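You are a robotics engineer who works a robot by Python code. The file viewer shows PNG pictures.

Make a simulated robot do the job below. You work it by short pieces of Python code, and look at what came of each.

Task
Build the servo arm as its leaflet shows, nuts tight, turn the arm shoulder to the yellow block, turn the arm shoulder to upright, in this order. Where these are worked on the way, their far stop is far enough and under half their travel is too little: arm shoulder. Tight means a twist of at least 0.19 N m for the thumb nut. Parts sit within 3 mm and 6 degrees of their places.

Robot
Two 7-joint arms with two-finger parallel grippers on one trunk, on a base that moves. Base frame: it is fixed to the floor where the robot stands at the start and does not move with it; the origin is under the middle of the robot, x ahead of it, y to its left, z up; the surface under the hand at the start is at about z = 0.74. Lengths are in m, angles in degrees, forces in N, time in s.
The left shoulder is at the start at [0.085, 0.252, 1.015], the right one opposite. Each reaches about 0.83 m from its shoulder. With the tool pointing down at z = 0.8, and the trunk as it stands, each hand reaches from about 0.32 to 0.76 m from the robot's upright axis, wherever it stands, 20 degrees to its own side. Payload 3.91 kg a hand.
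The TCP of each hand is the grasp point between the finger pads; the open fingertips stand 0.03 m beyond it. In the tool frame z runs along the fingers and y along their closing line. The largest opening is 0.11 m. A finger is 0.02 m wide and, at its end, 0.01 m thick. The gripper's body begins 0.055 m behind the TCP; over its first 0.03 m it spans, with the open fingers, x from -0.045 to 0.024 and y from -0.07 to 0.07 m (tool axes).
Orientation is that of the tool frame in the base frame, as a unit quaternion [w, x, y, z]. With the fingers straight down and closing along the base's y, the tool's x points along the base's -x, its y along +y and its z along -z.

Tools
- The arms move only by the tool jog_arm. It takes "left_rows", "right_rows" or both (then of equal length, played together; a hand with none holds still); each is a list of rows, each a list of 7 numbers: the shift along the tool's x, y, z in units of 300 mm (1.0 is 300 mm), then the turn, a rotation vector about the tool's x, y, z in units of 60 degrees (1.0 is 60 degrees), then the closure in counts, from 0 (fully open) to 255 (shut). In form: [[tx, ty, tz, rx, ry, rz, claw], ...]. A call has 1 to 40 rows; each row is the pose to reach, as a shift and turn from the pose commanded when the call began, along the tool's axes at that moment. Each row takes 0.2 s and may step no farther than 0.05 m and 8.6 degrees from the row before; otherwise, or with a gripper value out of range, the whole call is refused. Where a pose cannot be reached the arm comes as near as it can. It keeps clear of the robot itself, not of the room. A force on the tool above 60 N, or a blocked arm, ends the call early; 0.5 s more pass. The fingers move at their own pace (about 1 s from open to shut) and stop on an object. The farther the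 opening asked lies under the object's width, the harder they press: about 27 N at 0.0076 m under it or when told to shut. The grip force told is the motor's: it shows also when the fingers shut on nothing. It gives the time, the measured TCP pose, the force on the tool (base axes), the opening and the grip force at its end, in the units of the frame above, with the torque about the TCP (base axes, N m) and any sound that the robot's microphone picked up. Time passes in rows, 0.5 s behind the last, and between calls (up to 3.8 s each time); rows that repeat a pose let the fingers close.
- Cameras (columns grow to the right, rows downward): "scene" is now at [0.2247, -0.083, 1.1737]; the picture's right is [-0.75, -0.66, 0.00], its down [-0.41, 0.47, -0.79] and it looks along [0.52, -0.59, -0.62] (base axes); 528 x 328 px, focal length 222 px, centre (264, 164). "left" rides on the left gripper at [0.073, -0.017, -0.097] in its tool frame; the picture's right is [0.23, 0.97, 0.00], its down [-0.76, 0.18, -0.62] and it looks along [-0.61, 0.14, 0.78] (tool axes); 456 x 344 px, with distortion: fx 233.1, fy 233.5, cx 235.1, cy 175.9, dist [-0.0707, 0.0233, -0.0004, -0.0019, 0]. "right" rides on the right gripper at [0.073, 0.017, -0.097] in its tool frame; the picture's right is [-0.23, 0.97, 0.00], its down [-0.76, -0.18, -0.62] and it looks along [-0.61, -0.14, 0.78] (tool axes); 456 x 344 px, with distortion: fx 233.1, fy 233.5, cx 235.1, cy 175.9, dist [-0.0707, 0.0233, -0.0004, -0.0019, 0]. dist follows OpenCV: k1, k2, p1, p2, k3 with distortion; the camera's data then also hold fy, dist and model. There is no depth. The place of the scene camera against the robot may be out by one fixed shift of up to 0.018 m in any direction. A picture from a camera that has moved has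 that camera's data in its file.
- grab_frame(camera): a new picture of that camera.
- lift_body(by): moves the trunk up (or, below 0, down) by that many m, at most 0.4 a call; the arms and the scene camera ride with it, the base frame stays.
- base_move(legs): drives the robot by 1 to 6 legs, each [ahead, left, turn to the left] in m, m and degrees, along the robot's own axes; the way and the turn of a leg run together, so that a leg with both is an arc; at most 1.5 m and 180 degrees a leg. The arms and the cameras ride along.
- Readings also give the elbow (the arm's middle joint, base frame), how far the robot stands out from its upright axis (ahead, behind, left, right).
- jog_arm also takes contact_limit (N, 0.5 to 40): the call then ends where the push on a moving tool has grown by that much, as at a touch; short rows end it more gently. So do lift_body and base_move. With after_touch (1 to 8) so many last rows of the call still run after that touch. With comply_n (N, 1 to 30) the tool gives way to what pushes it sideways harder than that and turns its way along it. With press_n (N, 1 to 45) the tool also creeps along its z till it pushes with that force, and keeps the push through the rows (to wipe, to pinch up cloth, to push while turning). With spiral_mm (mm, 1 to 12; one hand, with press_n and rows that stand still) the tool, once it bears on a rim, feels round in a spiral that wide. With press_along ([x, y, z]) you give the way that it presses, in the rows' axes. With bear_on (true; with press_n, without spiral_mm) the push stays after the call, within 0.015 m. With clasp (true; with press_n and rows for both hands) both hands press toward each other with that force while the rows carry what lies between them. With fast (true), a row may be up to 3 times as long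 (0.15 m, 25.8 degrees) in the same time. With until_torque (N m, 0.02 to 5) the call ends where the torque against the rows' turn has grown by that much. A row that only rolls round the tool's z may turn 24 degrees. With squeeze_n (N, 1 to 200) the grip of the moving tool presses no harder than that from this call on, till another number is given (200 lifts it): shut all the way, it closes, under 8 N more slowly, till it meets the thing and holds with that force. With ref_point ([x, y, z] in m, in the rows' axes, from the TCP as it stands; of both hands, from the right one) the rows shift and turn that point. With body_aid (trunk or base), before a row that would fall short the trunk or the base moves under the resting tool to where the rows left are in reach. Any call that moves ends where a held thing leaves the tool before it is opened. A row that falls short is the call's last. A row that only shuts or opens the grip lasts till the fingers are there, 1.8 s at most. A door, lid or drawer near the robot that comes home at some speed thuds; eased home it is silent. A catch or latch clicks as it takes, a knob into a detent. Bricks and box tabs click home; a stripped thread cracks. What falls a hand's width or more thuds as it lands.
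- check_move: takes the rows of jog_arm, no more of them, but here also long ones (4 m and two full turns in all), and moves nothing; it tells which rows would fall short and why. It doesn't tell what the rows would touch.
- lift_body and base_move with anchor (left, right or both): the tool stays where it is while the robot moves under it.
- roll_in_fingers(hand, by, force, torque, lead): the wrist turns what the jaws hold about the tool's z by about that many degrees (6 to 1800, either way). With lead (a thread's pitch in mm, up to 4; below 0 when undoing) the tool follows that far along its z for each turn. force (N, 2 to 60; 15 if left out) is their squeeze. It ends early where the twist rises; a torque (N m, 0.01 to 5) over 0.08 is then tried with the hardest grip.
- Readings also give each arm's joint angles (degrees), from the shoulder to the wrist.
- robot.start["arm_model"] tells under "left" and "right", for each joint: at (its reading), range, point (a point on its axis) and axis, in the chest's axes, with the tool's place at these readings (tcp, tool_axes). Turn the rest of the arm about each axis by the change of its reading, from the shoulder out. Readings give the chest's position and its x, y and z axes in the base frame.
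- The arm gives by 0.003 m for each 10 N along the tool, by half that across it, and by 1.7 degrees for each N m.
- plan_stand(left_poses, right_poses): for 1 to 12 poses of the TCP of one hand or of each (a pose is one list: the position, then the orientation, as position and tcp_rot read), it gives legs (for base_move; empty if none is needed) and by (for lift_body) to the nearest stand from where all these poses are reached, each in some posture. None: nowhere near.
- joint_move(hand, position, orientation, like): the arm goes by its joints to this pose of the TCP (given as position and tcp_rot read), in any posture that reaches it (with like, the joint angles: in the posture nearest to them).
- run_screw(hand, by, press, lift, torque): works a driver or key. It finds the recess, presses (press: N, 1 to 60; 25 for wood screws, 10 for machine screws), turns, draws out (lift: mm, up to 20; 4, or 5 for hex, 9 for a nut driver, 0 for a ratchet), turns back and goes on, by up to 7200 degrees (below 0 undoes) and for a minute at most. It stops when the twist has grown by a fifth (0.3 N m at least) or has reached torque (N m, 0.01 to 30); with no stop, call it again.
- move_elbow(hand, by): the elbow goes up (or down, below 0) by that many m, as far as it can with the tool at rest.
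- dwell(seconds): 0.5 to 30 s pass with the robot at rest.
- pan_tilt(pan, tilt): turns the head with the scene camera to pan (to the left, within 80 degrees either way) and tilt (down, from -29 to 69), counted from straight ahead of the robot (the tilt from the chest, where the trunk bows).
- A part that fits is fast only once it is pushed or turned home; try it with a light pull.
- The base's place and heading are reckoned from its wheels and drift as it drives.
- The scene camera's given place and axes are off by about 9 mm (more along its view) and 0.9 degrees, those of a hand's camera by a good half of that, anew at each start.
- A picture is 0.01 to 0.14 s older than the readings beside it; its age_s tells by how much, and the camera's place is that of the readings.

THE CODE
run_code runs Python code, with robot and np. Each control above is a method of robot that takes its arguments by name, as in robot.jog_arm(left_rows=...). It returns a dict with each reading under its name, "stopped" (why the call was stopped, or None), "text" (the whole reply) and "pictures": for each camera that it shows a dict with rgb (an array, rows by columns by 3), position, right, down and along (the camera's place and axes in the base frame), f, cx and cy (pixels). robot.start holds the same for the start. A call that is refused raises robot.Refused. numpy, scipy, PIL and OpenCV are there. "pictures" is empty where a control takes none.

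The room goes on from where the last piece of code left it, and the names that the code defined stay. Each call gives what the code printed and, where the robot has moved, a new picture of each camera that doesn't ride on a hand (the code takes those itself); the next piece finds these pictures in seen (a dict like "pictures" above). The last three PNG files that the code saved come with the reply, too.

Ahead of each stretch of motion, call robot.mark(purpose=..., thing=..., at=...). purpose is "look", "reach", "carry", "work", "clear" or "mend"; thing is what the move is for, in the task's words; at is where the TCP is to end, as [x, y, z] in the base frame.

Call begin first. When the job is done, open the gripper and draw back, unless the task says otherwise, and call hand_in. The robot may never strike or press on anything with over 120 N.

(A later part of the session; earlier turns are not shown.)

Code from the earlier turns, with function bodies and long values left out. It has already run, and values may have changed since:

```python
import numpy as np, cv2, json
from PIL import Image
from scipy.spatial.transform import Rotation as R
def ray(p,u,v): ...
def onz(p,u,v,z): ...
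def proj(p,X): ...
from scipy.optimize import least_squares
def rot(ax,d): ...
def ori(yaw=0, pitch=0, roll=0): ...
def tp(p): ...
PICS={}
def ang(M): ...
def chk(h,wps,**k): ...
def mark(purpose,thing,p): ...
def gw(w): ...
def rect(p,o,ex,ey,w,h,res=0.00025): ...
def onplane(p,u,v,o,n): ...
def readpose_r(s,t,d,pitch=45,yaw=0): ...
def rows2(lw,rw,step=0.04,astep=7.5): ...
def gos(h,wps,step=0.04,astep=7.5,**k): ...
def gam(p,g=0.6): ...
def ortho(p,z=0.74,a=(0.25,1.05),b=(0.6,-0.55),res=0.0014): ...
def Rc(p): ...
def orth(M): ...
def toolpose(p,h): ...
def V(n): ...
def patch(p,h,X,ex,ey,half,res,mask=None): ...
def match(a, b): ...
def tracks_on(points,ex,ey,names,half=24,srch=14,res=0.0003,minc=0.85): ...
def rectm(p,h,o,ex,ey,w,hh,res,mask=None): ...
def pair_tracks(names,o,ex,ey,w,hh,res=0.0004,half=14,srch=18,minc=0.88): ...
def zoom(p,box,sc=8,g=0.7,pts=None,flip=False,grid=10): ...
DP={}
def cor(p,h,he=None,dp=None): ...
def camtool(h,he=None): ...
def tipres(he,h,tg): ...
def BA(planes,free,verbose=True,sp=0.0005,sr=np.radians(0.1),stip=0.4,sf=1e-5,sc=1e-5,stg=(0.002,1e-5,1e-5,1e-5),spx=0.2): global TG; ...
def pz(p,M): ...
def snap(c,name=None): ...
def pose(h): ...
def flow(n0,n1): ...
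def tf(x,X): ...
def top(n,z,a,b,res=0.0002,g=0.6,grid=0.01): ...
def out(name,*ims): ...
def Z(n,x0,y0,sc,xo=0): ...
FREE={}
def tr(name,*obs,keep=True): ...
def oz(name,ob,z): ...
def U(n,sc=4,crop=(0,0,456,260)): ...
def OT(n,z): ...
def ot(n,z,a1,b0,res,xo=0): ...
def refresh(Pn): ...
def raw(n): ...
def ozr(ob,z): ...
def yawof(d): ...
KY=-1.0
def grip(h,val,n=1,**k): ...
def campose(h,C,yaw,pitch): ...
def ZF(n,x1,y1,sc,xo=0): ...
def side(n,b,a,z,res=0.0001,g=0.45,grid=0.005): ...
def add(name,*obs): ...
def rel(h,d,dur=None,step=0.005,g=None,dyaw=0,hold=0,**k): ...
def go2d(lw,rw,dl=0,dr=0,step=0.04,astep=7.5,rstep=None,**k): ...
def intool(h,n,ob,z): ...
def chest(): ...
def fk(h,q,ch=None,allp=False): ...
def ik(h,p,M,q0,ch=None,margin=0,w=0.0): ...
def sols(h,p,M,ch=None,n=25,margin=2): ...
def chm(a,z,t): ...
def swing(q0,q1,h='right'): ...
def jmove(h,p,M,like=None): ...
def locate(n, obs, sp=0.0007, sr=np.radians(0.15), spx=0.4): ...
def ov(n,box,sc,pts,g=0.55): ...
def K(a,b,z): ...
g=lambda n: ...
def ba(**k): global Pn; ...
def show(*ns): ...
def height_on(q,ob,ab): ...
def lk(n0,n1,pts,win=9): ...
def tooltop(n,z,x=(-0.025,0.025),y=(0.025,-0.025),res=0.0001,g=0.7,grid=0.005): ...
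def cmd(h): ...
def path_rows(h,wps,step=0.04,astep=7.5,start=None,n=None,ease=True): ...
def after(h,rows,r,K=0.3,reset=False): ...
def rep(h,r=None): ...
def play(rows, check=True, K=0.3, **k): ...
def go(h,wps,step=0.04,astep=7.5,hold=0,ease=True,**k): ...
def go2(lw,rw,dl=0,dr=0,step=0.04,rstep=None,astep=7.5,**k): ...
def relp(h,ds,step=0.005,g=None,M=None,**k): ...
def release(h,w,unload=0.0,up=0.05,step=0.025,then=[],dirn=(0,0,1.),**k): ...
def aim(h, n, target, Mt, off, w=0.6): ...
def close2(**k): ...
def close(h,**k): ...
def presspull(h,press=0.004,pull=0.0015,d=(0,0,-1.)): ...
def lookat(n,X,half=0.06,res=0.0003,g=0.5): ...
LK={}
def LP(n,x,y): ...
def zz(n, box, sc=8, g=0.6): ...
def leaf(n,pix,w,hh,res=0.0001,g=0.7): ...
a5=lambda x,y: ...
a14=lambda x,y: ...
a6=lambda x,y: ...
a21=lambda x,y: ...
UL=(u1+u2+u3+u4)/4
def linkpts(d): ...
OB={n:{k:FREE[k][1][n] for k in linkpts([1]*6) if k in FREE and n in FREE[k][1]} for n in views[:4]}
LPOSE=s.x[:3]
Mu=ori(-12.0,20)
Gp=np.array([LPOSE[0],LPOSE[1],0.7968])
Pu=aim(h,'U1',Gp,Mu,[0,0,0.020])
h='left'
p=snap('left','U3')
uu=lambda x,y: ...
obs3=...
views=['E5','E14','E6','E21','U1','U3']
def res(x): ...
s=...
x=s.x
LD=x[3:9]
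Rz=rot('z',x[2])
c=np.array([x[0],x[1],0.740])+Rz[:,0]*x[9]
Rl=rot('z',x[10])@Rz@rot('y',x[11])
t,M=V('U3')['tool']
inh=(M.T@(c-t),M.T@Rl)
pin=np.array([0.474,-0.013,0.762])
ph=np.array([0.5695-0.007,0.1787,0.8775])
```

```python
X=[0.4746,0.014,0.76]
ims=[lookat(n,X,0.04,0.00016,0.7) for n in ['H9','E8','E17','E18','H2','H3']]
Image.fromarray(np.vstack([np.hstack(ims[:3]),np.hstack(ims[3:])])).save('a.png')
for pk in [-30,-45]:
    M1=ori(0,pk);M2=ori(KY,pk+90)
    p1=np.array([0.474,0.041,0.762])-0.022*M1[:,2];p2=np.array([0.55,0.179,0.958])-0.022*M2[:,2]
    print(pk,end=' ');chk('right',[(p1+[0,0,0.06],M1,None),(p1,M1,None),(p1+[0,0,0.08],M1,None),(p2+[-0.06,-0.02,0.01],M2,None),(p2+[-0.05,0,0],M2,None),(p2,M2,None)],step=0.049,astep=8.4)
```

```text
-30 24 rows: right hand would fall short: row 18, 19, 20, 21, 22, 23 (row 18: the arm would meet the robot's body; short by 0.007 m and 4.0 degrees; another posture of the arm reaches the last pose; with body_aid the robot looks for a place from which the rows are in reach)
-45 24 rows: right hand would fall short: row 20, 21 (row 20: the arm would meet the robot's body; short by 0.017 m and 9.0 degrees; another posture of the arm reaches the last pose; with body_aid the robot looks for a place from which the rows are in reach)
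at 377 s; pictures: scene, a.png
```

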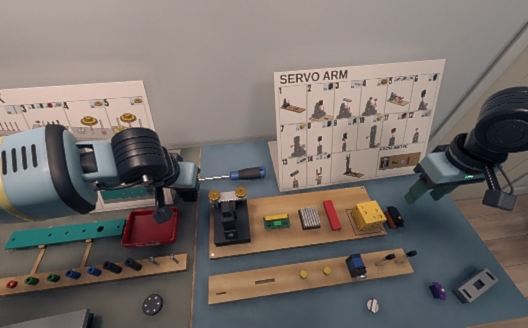

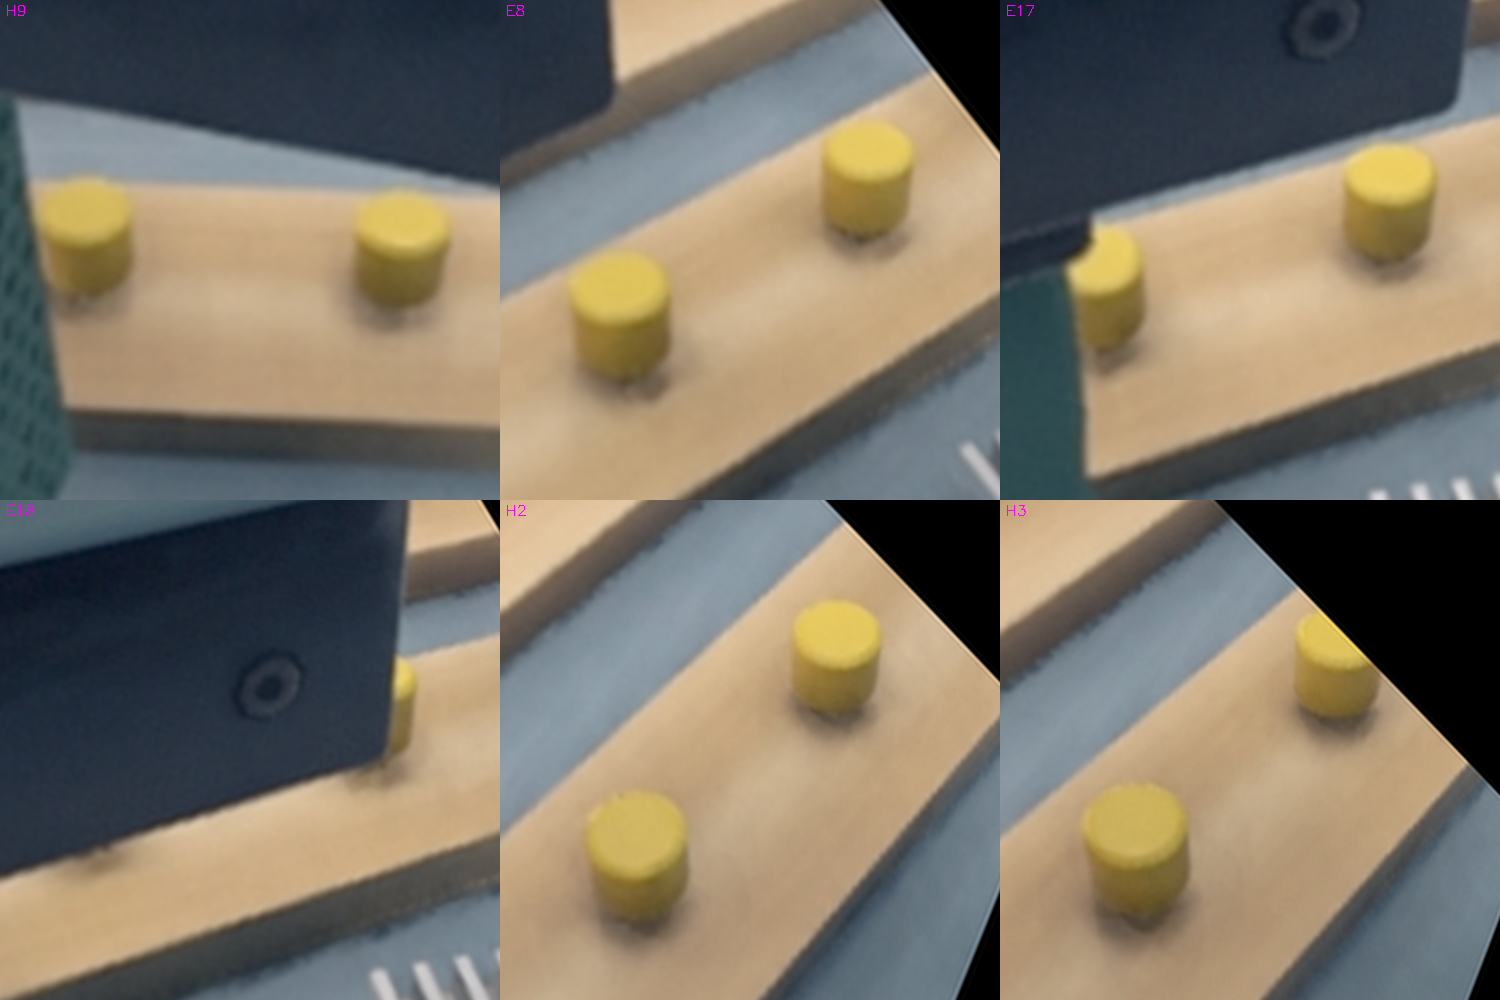

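```python
pA=tr('pinA',LP('H9',86,212),LP('E8',619-500,287),LP('H2',636-500,835-500),LP('H3',1135-1000,826-500))
pB=tr('pinB',LP('H9',402,224),LP('E8',867-500,152),LP('E17',1389-1000,174),LP('H2',836-500,634-500))
for n,X,x,y in [('H9',pB,399,307),('E8',pB,364,238),('E17',pB,388,262),('H2',pB,334,214),('E8',pA,123,379),('H2',pA,141,420),('H3',pA,141,416)]:
    q=V(n);o,d=ray(q,*LP(n,x,y)[1:]);e=(X-o)[:2];e/=np.linalg.norm(e)
    s_=((X-o)[:2]@e-0.0072)/(d[:2]@e);print(n,(o+s_*d).round(4))
def pinM(pk,psi): return rot('z',KY)@rot('x',psi)@ori(0,pk+90)
for tg in [np.array([0.563,0.1787,0.8775]),np.array([0.55,0.179,0.958])]:
  for pk,psi in [(-30,0),(-30,20),(-30,45),(-30,75),(-40,20),(-40,60)]:
    M1=ori(0,pk);M2=pinM(pk,psi)
    p1=np.array([0.474,-0.013,0.762])-0.022*M1[:,2];p2=tg-0.022*M2[:,2]
    print(pk,psi,M2[:,2].round(2),end=' ');chk('right',[(p1+[0,0,0.06],M1,None),(p1,M1,None),(p1+[0,0,0.08],M1,None),(p2+[-0.05,-0.02,0.01],M2,None),(p2+[-0.05,0,0],M2,None),(p2,M2,None)],step=0.049,astep=8.4)
```

```text
pinA     [475.3  39.9 766.9] [ 0.1 -0.1  0.8 -0.1 -0.7 -0.2 -0.5  0.2]
pinB     [473.9  -9.9 767.6] [-0.3  0.2  1.1  0.4  0.7 -0.1 -1.9 -0.9]
H9 [ 0.4666 -0.0097  0.7561]
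E8 [ 0.4681 -0.0055  0.7555]
E17 [ 0.467  -0.0073  0.7555]
H2 [ 0.4702 -0.0037  0.7549]
E8 [0.4694 0.044  0.7551]
H2 [0.471  0.0458 0.7543]
H3 [0.4707 0.0455 0.7541]
-30 0 [ 0.87 -0.02 -0.5 ] 23 rows: right hand would fall short: row 20 (row 20: the arm would meet the robot's body; short by 0.004 m and 1.0 degrees; another posture of the arm reaches the last pose; with body_aid the robot looks for a place from which the rows are in reach)
-30 20 [ 0.87  0.16 -0.47] 23 rows: right hand would fall short: row 15, 16, 17, 18, 19 (row 15: joint 4 at its end (1 is at the shoulder); short by 0.003 m and 2.0 degrees; another posture of the arm reaches the last pose; with body_aid the robot looks for a place from which the rows are in reach)
-30 45 [ 0.87  0.34 -0.35] 24 rows: right hand would fall short: row 15, 16, 17, 18, 19, 20, 21, 22, 23, 24 (row 15: joint 4 at its end (1 is at the shoulder); short by 0.013 m and 8.0 degrees; another posture of the arm reaches the last pose; with body_aid the robot looks for a place from which the rows are in reach)
-30 75 [ 0.87  0.47 -0.13] 25 rows: right hand would fall short: row 15, 16, 17, 18, 19, 20, 21, 22, 23, 24, 25 (row 15: joint 4 at its end (1 is at the shoulder); short by 0.011 m and 8.0 degrees; another posture of the arm reaches the last pose; with body_aid the robot looks for a place from which the rows are in reach)
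-40 20 [ 0.77  0.21 -0.6 ] 23 rows: every row is in reach
-40 60 [ 0.78  0.54 -0.32] 25 rows: right hand would fall short: row 17, 18, 19, 20, 21, 22, 23, 24 (row 17: joint 4 at its end (1 is at the shoulder); short by 0.014 m and 9.0 degrees; another posture of the arm reaches the last pose; with body_aid the robot looks for a place from which the rows are in reach)
-30 0 [ 0.87 -0.02 -0.5 ] 23 rows: right hand would fall short: row 18, 19, 20, 21 (row 18: the arm would meet the robot's body; short by 0.019 m and 9.0 degrees; another posture of the arm reaches the last pose; with body_aid the robot looks for a place from which the rows are in reach)
-30 20 [ 0.87  0.16 -0.47] 23 rows: right hand would fall short: row 14, 15, 16, 17, 18, 19, 20, 21, 22 (row 14: joint 4 at its end (1 is at the shoulder); short by 0.006 m and 3.0 degrees; another posture of the arm reaches the last pose; with body_aid the robot looks for a place from which the rows are in reach)
-30 45 [ 0.87  0.34 -0.35] 24 rows: right hand would fall short: row 14, 15, 16, 17, 18, 19, 20, 21, 22, 23, 24 (row 14: joint 4 at its end (1 is at the shoulder); short by 0.011 m and 5.0 degrees; another posture of the arm reaches the last pose; with body_aid the robot looks for a place from which the rows are in reach)
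-30 75 [ 0.87  0.47 -0.13] 25 rows: right hand would fall short: row 14, 15, 16, 17, 18, 19, 20, 21, 22, 23, 24, 25 (row 14: joint 4 at its end (1 is at the shoulder); short by 0.01 m and 6.0 degrees; another posture of the arm reaches the last pose; with body_aid the robot looks for a place from which the rows are in reach)
-40 20 [ 0.77  0.21 -0.6 ] 23 rows: right hand would fall short: row 16, 17, 18, 19, 20 (row 16: joint 4 at its end (1 is at the shoulder); short by 0.012 m and 6.0 degrees; another posture of the arm reaches the last pose; with body_aid the robot looks for a place from which the rows are in reach)
-40 60 [ 0.78  0.54 -0.32] 25 rows: right hand would fall short: row 16, 17, 18, 19, 20, 21, 22, 23, 24, 25 (row 16: joint 4 at its end (1 is at the shoulder); short by 0.015 m and 8.0 degrees; the last pose is in reach with the trunk moved by 0.05 m; with body_aid the robot looks for a place from which the rows are in reach)
at 377 s; pictures: scene
```

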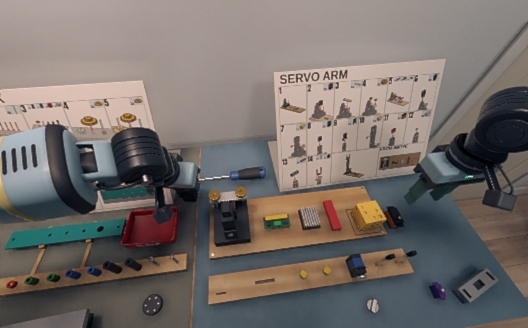

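```python
h='right'
Mk=ori(0,-40);Cn=np.array([-0.0095,0,0.030])
Pk=np.array([pB[0]+0.0015,pB[1],0.7567])-Mk@Cn;print(Pk)
hov=Pk-0.04*Mk[:,2]
mark('reach','yellow pin',Pk)
go(h,[([0.555,-0.13,0.89],ori(0,-20),None),([0.535,-0.035,0.86],ori(0,-37),gw(0.036)),(hov,Mk,gw(0.032))],step=0.04)
p=snap('right','P1')
out('a.png',cv2.resize(p['rgb'][::-1,::-1],None,fx=2,fy=2,interpolation=cv2.INTER_CUBIC),top('P1',0.7673,(0.45,0.51),(0.055,-0.035),0.0001,g=0.7))
```

```text
[ 0.4874 -0.0099  0.7858]
right t 379.8 p [ 0.513  -0.0105  0.8164] z=[-0.641 -0.002 -0.767] y=[ 0.001  1.    -0.004] F [-0.7  0.2  0.3] M [0.   0.   0.02] w 0.032 gf 0.1 q [  89   37  -84  103  103 -101   68]
   right track err mm [-0.1 -0.6  0. ] deg [-0.21 -0.1  -0.07]
at 380 s; pictures: scene, a.png
```

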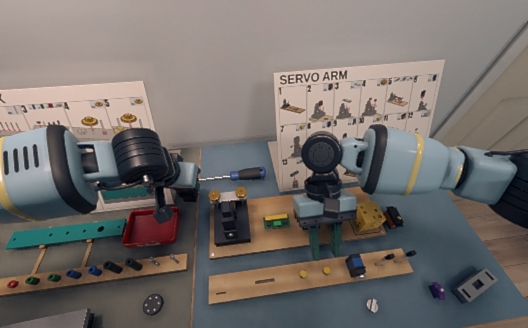

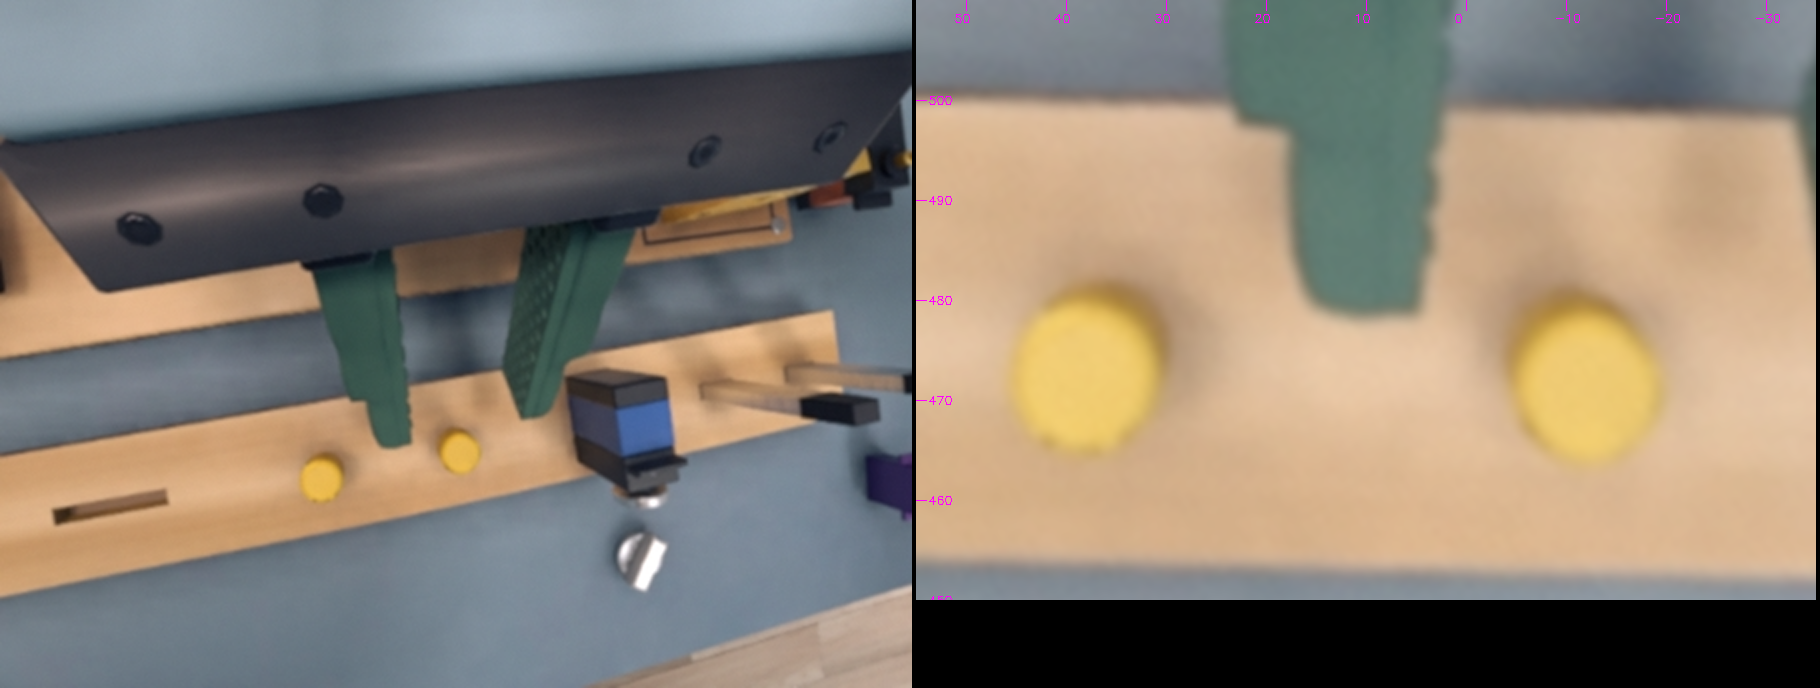

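```python
h='right'
Pk=aim(h,'P1',[0.4711+0.0015,-0.0122,0.7570],Mk,Cn)
go(h,[(Pk-0.02*Mk[:,2],Mk,gw(0.026)),(Pk,Mk,gw(0.024))],step=0.016)
p=snap('right','P2');s=snap('scene','S_b')
t,M=p['tool'];print('corner',t+M@Cn,p['position'])
out('a.png',cv2.resize(p['rgb'][::-1,::-1],None,fx=2,fy=2,interpolation=cv2.INTER_CUBIC),top('P2',0.7673,(0.45,0.51),(0.055,-0.035),0.0001,g=0.7))
```

```text
right t 381.2 p [ 0.4842 -0.0112  0.7859] z=[-0.642  0.004 -0.767] y=[0.001 1.    0.004] F [ 0.1 -0.2 -1. ] M [-0.02  0.01 -0.03] w 0.0249 gf 0.0 q [ 85  39 -85 106  99 -97  68]
   right track err mm [-0.4  1.  -0.2] deg [ 0.23 -0.09 -0.07]
corner [ 0.4723 -0.0111  0.7568] [0.4902 0.0098 0.903 ]
at 381 s; pictures: scene, a.png
```

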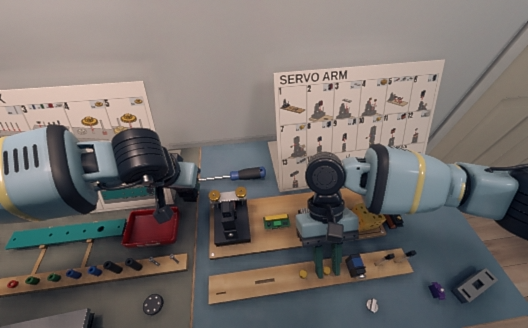

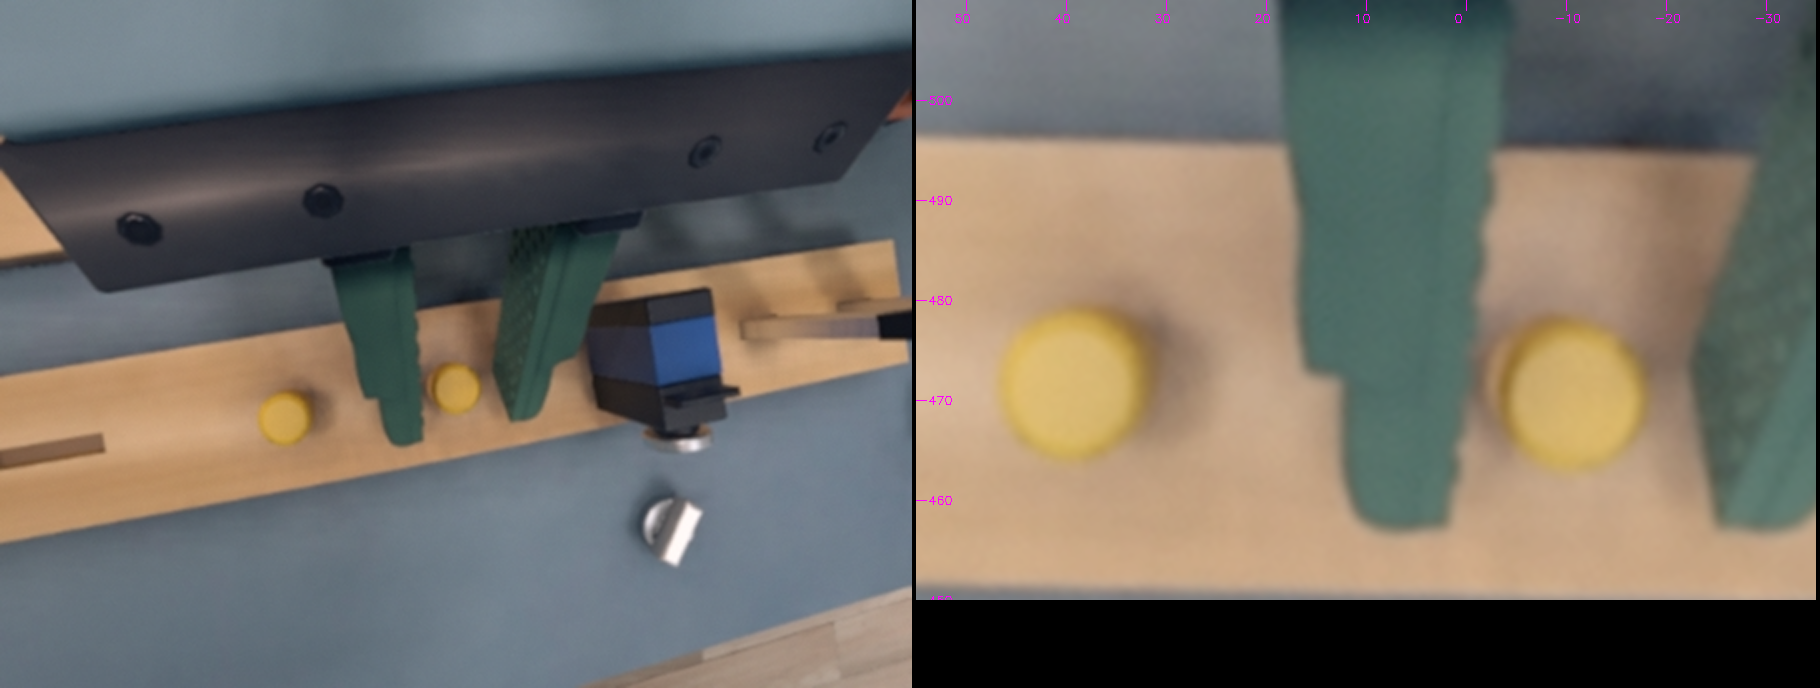

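```python
h='right'
close(h)
p=snap('right','P3');t,M=p['tool']
out('a.png',top('P3',0.7673,(0.45,0.50),(0.02,-0.04),0.0001,g=0.7))
Rt=rot('z',KY);Ml=Rt@inh[1].T;TEN=np.array([0.5862,0.1787,0.8655])
Pl=TEN-Ml@inh[0];print('left place',Pl,Ml)
pl,Ml0=cmd('left')
def slerp(A,B,s): return A@R.from_rotvec(R.from_matrix(A.T@B).as_rotvec()*s).as_matrix()
lw=[(pl+[-0.004,0,0.03],None,None),(pl+[-0.025,-0.005,0.10],slerp(Ml0,Ml,0.08),None),(Pl+[0.05,0.07,0.045],slerp(Ml0,Ml,0.5),None),(Pl+[0.004,0.008,0.042],slerp(Ml0,Ml,0.95),None),(Pl+[0,0,0.040],Ml,None)]
pr,Mr0=cmd('right');M2=pinM(-40,15);Pst=np.array([0.515,0.172,0.868])-M2@Cn
rw=[(pr+[0,0,0.025],None,None),(pr+[0,0.01,0.06],slerp(Mr0,M2,0.1),None),([0.49,0.08,0.875],slerp(Mr0,M2,0.6),None),(Pst,M2,None)]
a_,_=path_rows('left',lw,0.035);b_,_=path_rows('right',rw,0.035);print(len(a_),len(b_))
n=max(len(a_)+4,len(b_));A=[[0,0,0,0,0,0,255]]*4+a_;A+=[A[-1]]*(n-len(A));B=b_+[b_[-1]]*(n-len(b_))
print(robot.check_move(left_rows=A,right_rows=B)['text'])
```

```text
right t 381.8 p [ 0.4842 -0.0109  0.786 ] z=[-0.641  0.005 -0.767] y=[0.001 1.    0.005] F [0.2 0.6 0. ] M [ 0.07  0.01 -0.01] w 0.0138 gf 27.0 q [ 85  39 -85 106  99 -97  68]
   right track err mm [-0.3  1.  -0. ] deg [ 0.23 -0.08 -0.06]
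left place [0.5858 0.1722 0.9411] [[-0.0236 -0.9997  0.0088]
 [-0.9411  0.0252  0.3371]
 [-0.3372 -0.0004 -0.9414]]
18 16
every row is in reach
at 382 s; pictures: scene, a.png
```

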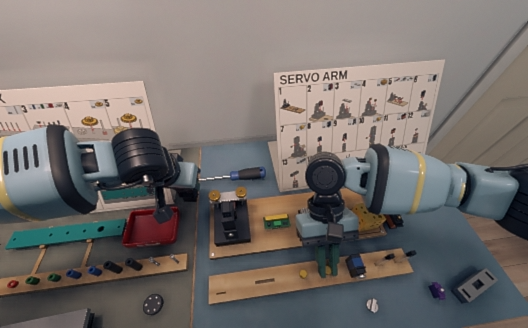

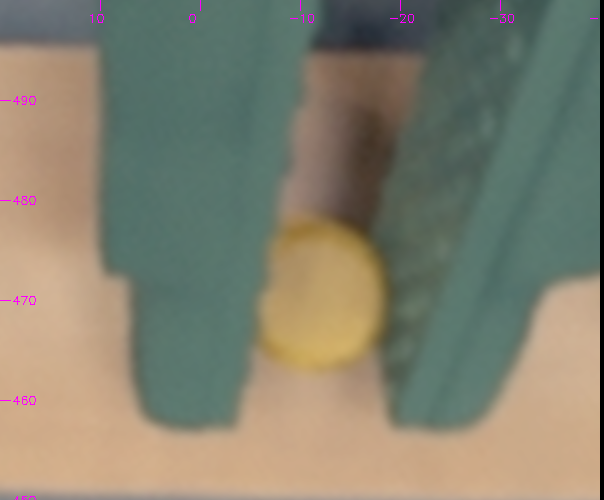

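```python
t,M=V('P3')['tool'];pin_in=(M.T@(np.array([0.4703,-0.0109,0.7673])-t),M.T@np.array([0,0,-1.]));print(pin_in)
mark('carry','upper link',Pl)
play({'left':A,'right':B})
pl_=snap('left','U4');pr_=snap('right','P4')
out('a.png',cv2.resize(pl_['rgb'][::-1,::-1],None,fx=2,fy=2,interpolation=cv2.INTER_CUBIC),cv2.resize(pr_['rgb'][::-1,::-1],None,fx=2,fy=2,interpolation=cv2.INTER_CUBIC))
out('b.png',lookat('U4',[0.586,0.179,0.89],0.045,0.0001,0.45),lookat('P4',[0.575,0.179,0.885],0.045,0.0001,0.45))
```

```text
(array([-0.0013, -0.0001,  0.0233]), array([-0.6414, -0.0052,  0.7672]))
left t 386.5 p [0.5854 0.1723 0.9817] z=[ 0.011  0.337 -0.942] y=[-1.     0.026 -0.002] F [ 0.3  0.6 -0.3] M [-0.02  0.01  0.01] w 0.0435 gf 27.0 q [130   6 -99  98 -79 101  -2]
   left track err mm [-0.4  0.1  0.6] deg [-0.03 -0.08 -0.05]
right t 386.5 p [0.4872 0.1716 0.8793] z=[ 0.771  0.151 -0.619] y=[0.02  0.965 0.26 ] F [-0.5 -0.2  0.5] M [-0.02  0.03  0.01] w 0.0138 gf 27.1 q [ 102    2 -112  136   18 -115  137]
   right track err mm [ 1.3  2.2 -0.3] deg [ 0.1  -0.11 -0.22]
at 387 s; pictures: scene, a.png, b.png
```

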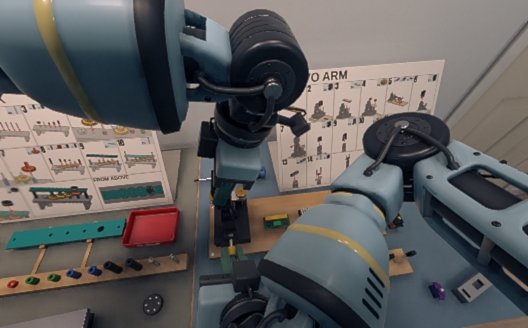

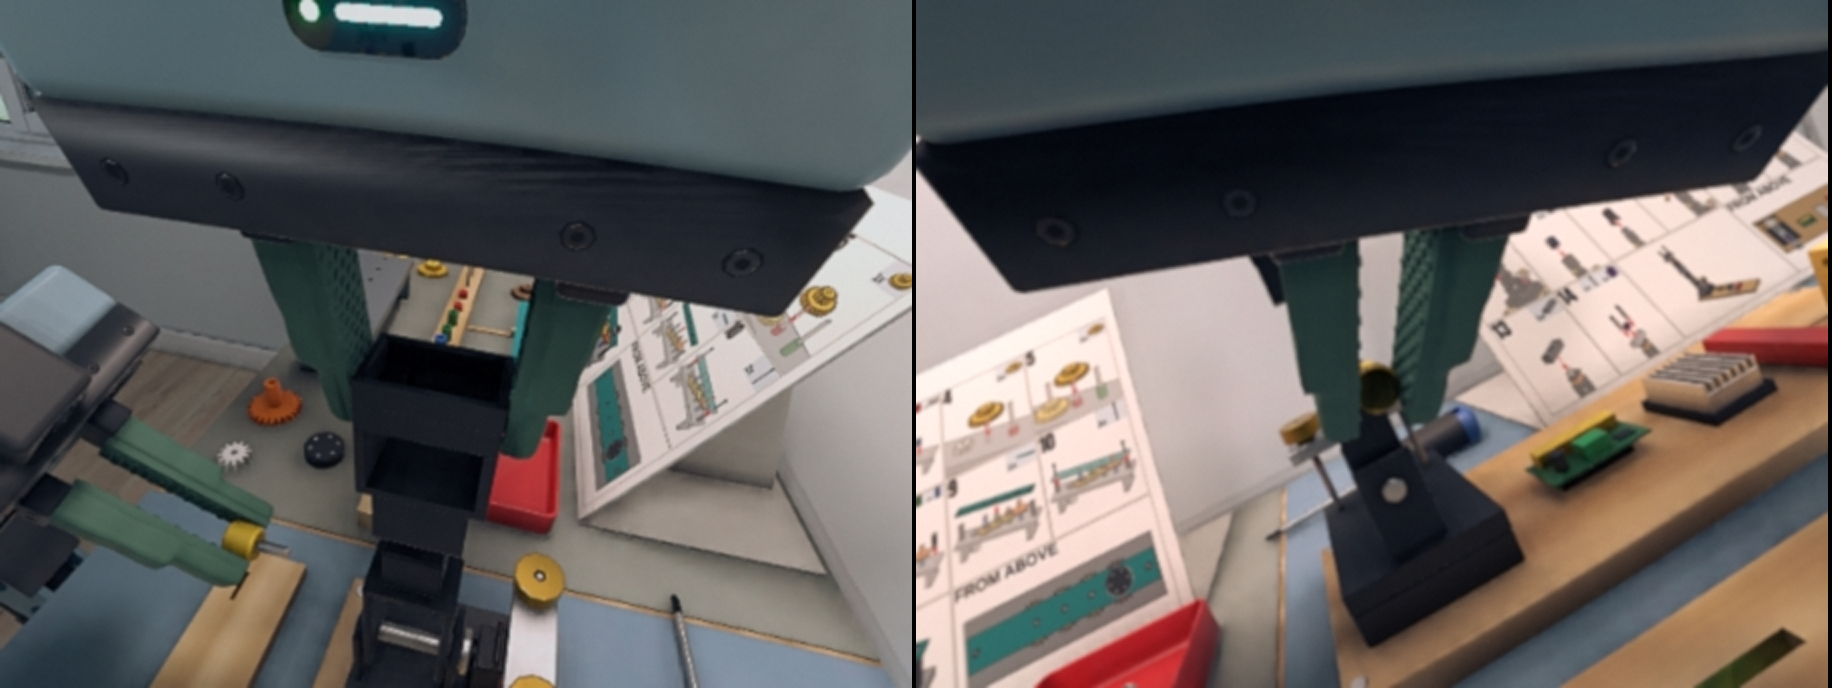

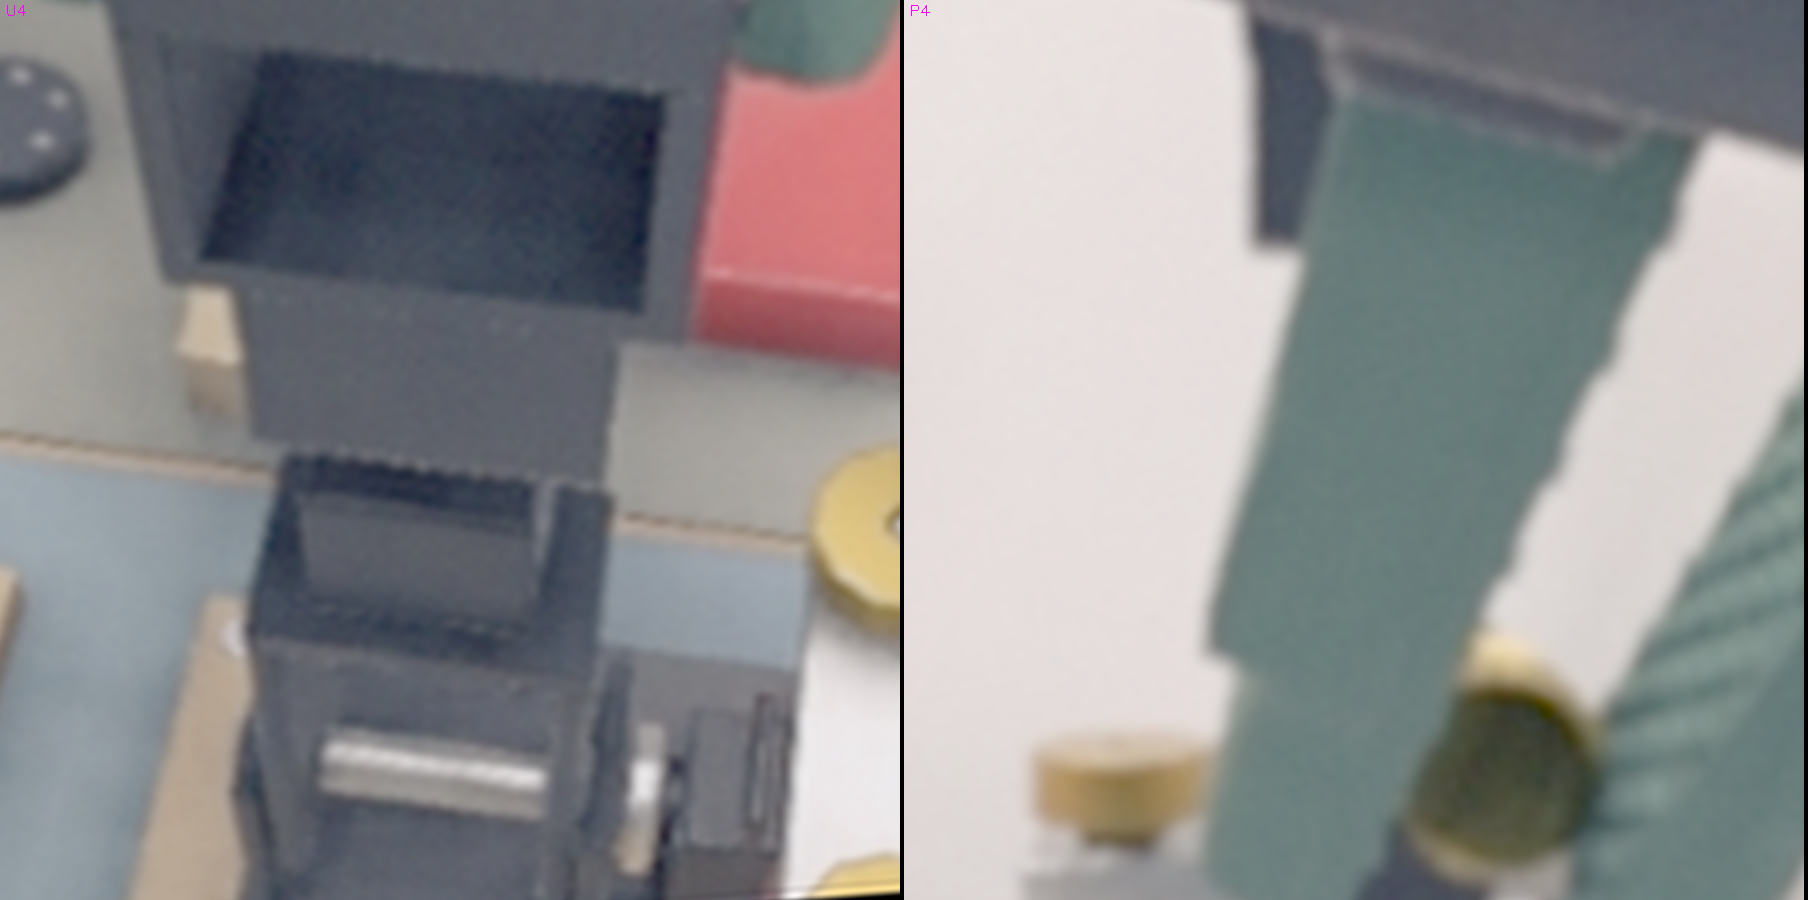

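```python
im=lookat('U4',[0.600,0.179,0.865],0.06,0.0001,0.4)
q=V('U4');o,r_,dn,res_=LK['U4']
def toLK(n,X):
    q=V(n);o,r_,dn,res_=LK[n];nn_=np.cross(r_,dn);d=np.array(X)-q['position'];P_=q['position']+d*((o-q['position'])@nn_)/(d@nn_);return ((P_-o)@r_/res_,(P_-o)@dn/res_)
def draw(im,n,pts,col=(255,0,255)):
    for X in pts:
        x,y=toLK(n,FREE[X][0] if isinstance(X,str) else X);cv2.drawMarker(im,(int(round(x)),int(round(y))),col,cv2.MARKER_CROSS,11,1)
    return im
t,M=q['tool'];P_=linkpts(LD)
draw(im,'U4',['sFR','sFL','shBL','tFL','tBL','stLt','stRt','scrFL','scrBL','btFL','btBL'])
draw(im,'U4',[t+M@(inh[0]+inh[1]@np.array(v)) for v in P_.values()],(0,255,0))
out('a.png',im)
```

```text
at 387 s; pictures: a.png
```

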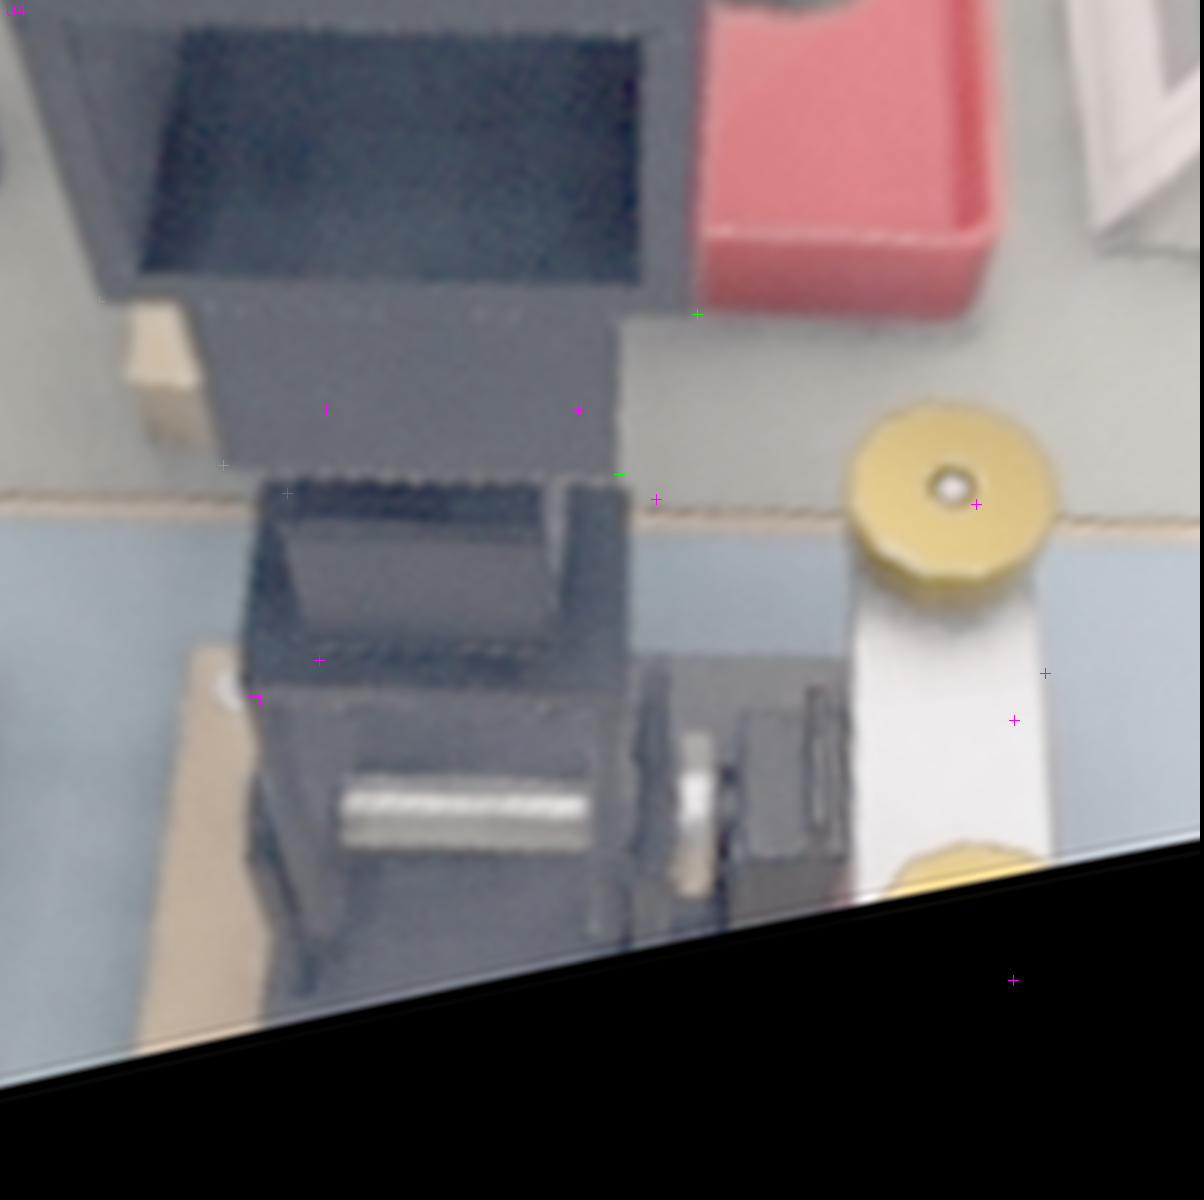

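```python
uu=lambda x,y:LP('U4',x,y)
O4=[('sFR',uu(240,684)),('sFL',uu(261,481)),('shBL',uu(632,486)),('stLt',uu(953,487)),('scrFL',uu(236,689)),('glBR',uu(1099,245))]
tn=[uu(283,532),uu(543,540),uu(305,648),uu(556,655),uu(632,697)]
q=locate('U4',O4,sp=0.002,sr=np.radians(0.2),spx=0.5)
for ob,z in zip(tn,[0.887,0.887,0.8655,0.8655,0.8655]): print((onz(q,ob[1],ob[2],z)*1e3).round(1))
t,M=q['tool'];print('link bottom',(t+M@inh[0])*1e3,R.from_matrix(M@inh[1]).as_rotvec()*57.3)
out('a.png',top('U4',0.8655,(0.555,0.62),(0.21,0.15),0.0001,g=0.35,grid=0.005),top('U4',0.887,(0.555,0.62),(0.21,0.15),0.0001,g=0.35,grid=0.005))
ims=[lookat(n,[0.586,0.179,0.872],0.03,0.00012,0.35) for n in ['E14','E5','F8','C3','E21','H1']]
Image.fromarray(np.vstack([np.hstack(ims[:3]),np.hstack(ims[3:])])).save('b.png')
```

```text
U4 dp mm [ 2.43 -1.18 -0.57] [-0.07  0.02 -0.17] res [ 0.5 -0.  -0.4  0.1 -0.1  0.2 -0.1 -0.4 -0.2  0.3  0.1 -0.3]
[574.1 171.2 887. ]
[597.4 170.5 887. ]
[573.5 171.3 865.5]
[598.1 170.7 865.5]
[605.6 166.1 865.5]
link bottom [588.2841 177.4465 905.5341] [-0.0999 -0.0627 -1.2186]
at 387 s; pictures: a.png, b.png
```

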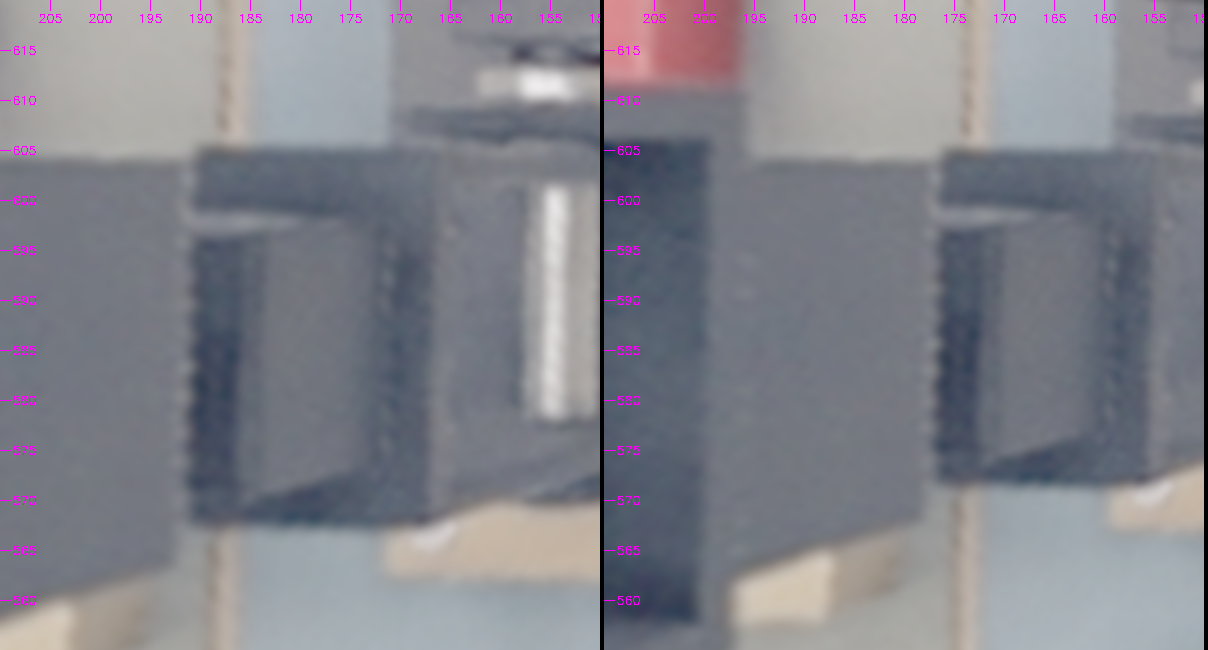

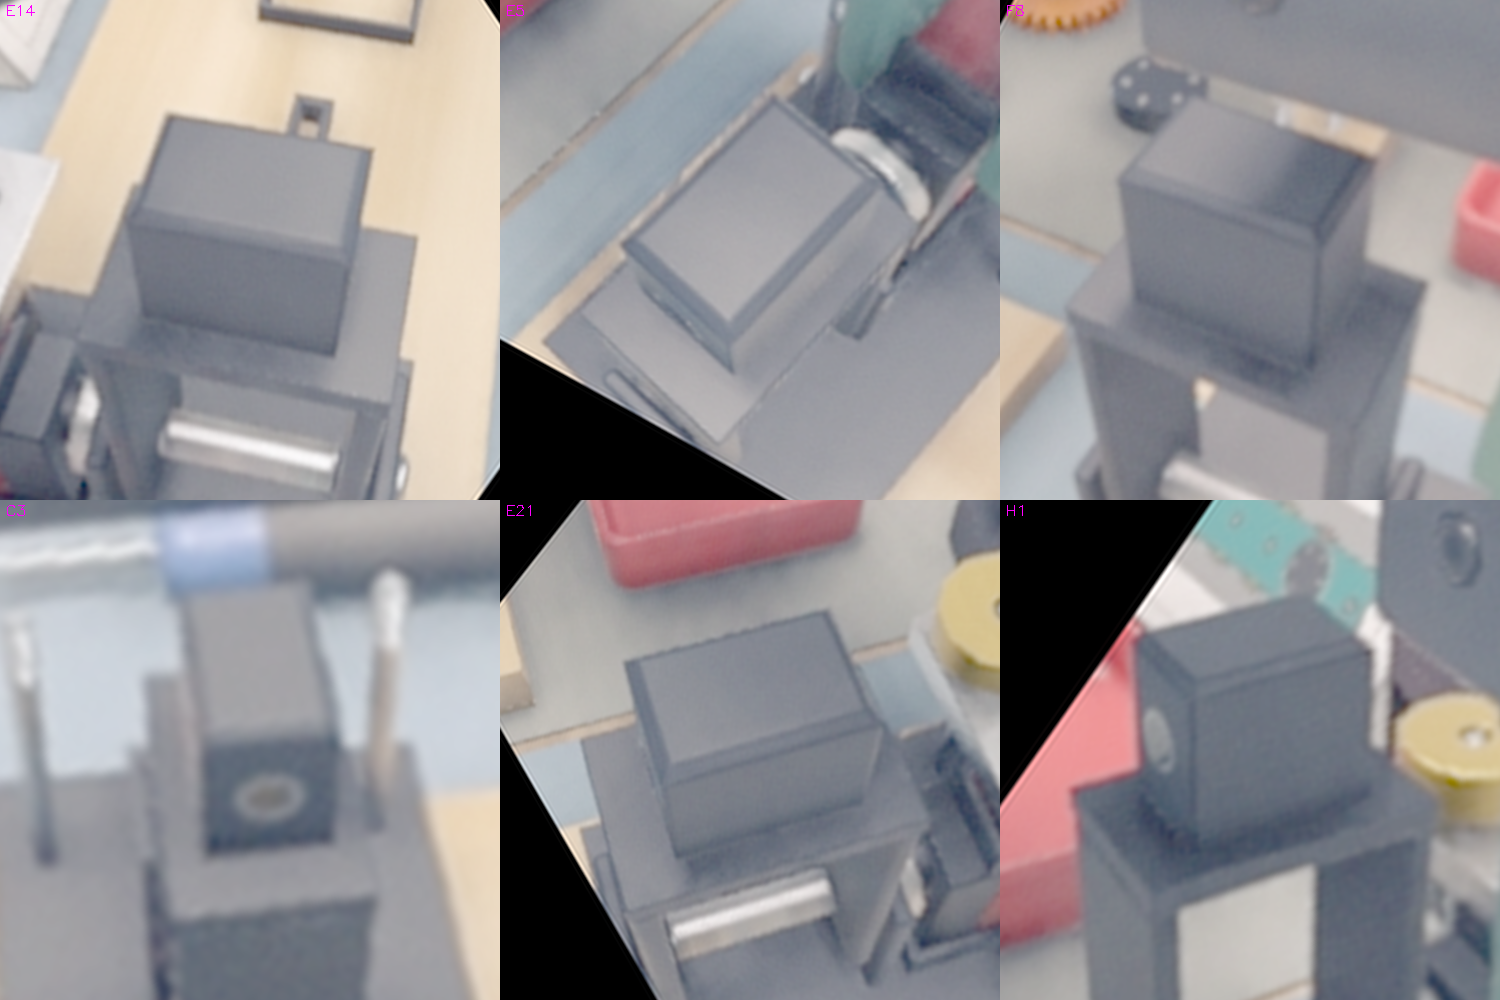

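```python
h='left'
TEN=np.array([0.5862,0.1788,0.8655])
tg=aim(h,'U4',TEN+[0,0,0.027],Ml,inh[0],w=1.0)
go(h,[(tg,Ml,None)],step=0.01)
q=snap('left','U5');DP['U5']=DP['U4'].copy()
im=lookat('U5',[0.600,0.179,0.865],0.06,0.0001,0.4)
draw(im,'U5',['sFR','sFL','shBL','stLt','scrFL','glBR'])
t,M=V('U5')['tool'];draw(im,'U5',[t+M@(inh[0]+inh[1]@np.array(v)) for v in P_.values()],(0,255,0))
out('a.png',im)
```

```text
left t 387.3 p [0.5844 0.1726 0.9674] z=[ 0.007  0.337 -0.942] y=[-1.    0.02  0.  ] F [-0.7  0.2 -0.6] M [-0.    0.01  0.  ] w 0.0435 gf 26.1 q [ 129    6 -100   99  -80  100   -1]
   left track err mm [-1.4  0.2 -0.7] deg [-0.02  0.03  0.3 ]
at 387 s; pictures: scene, a.png
```

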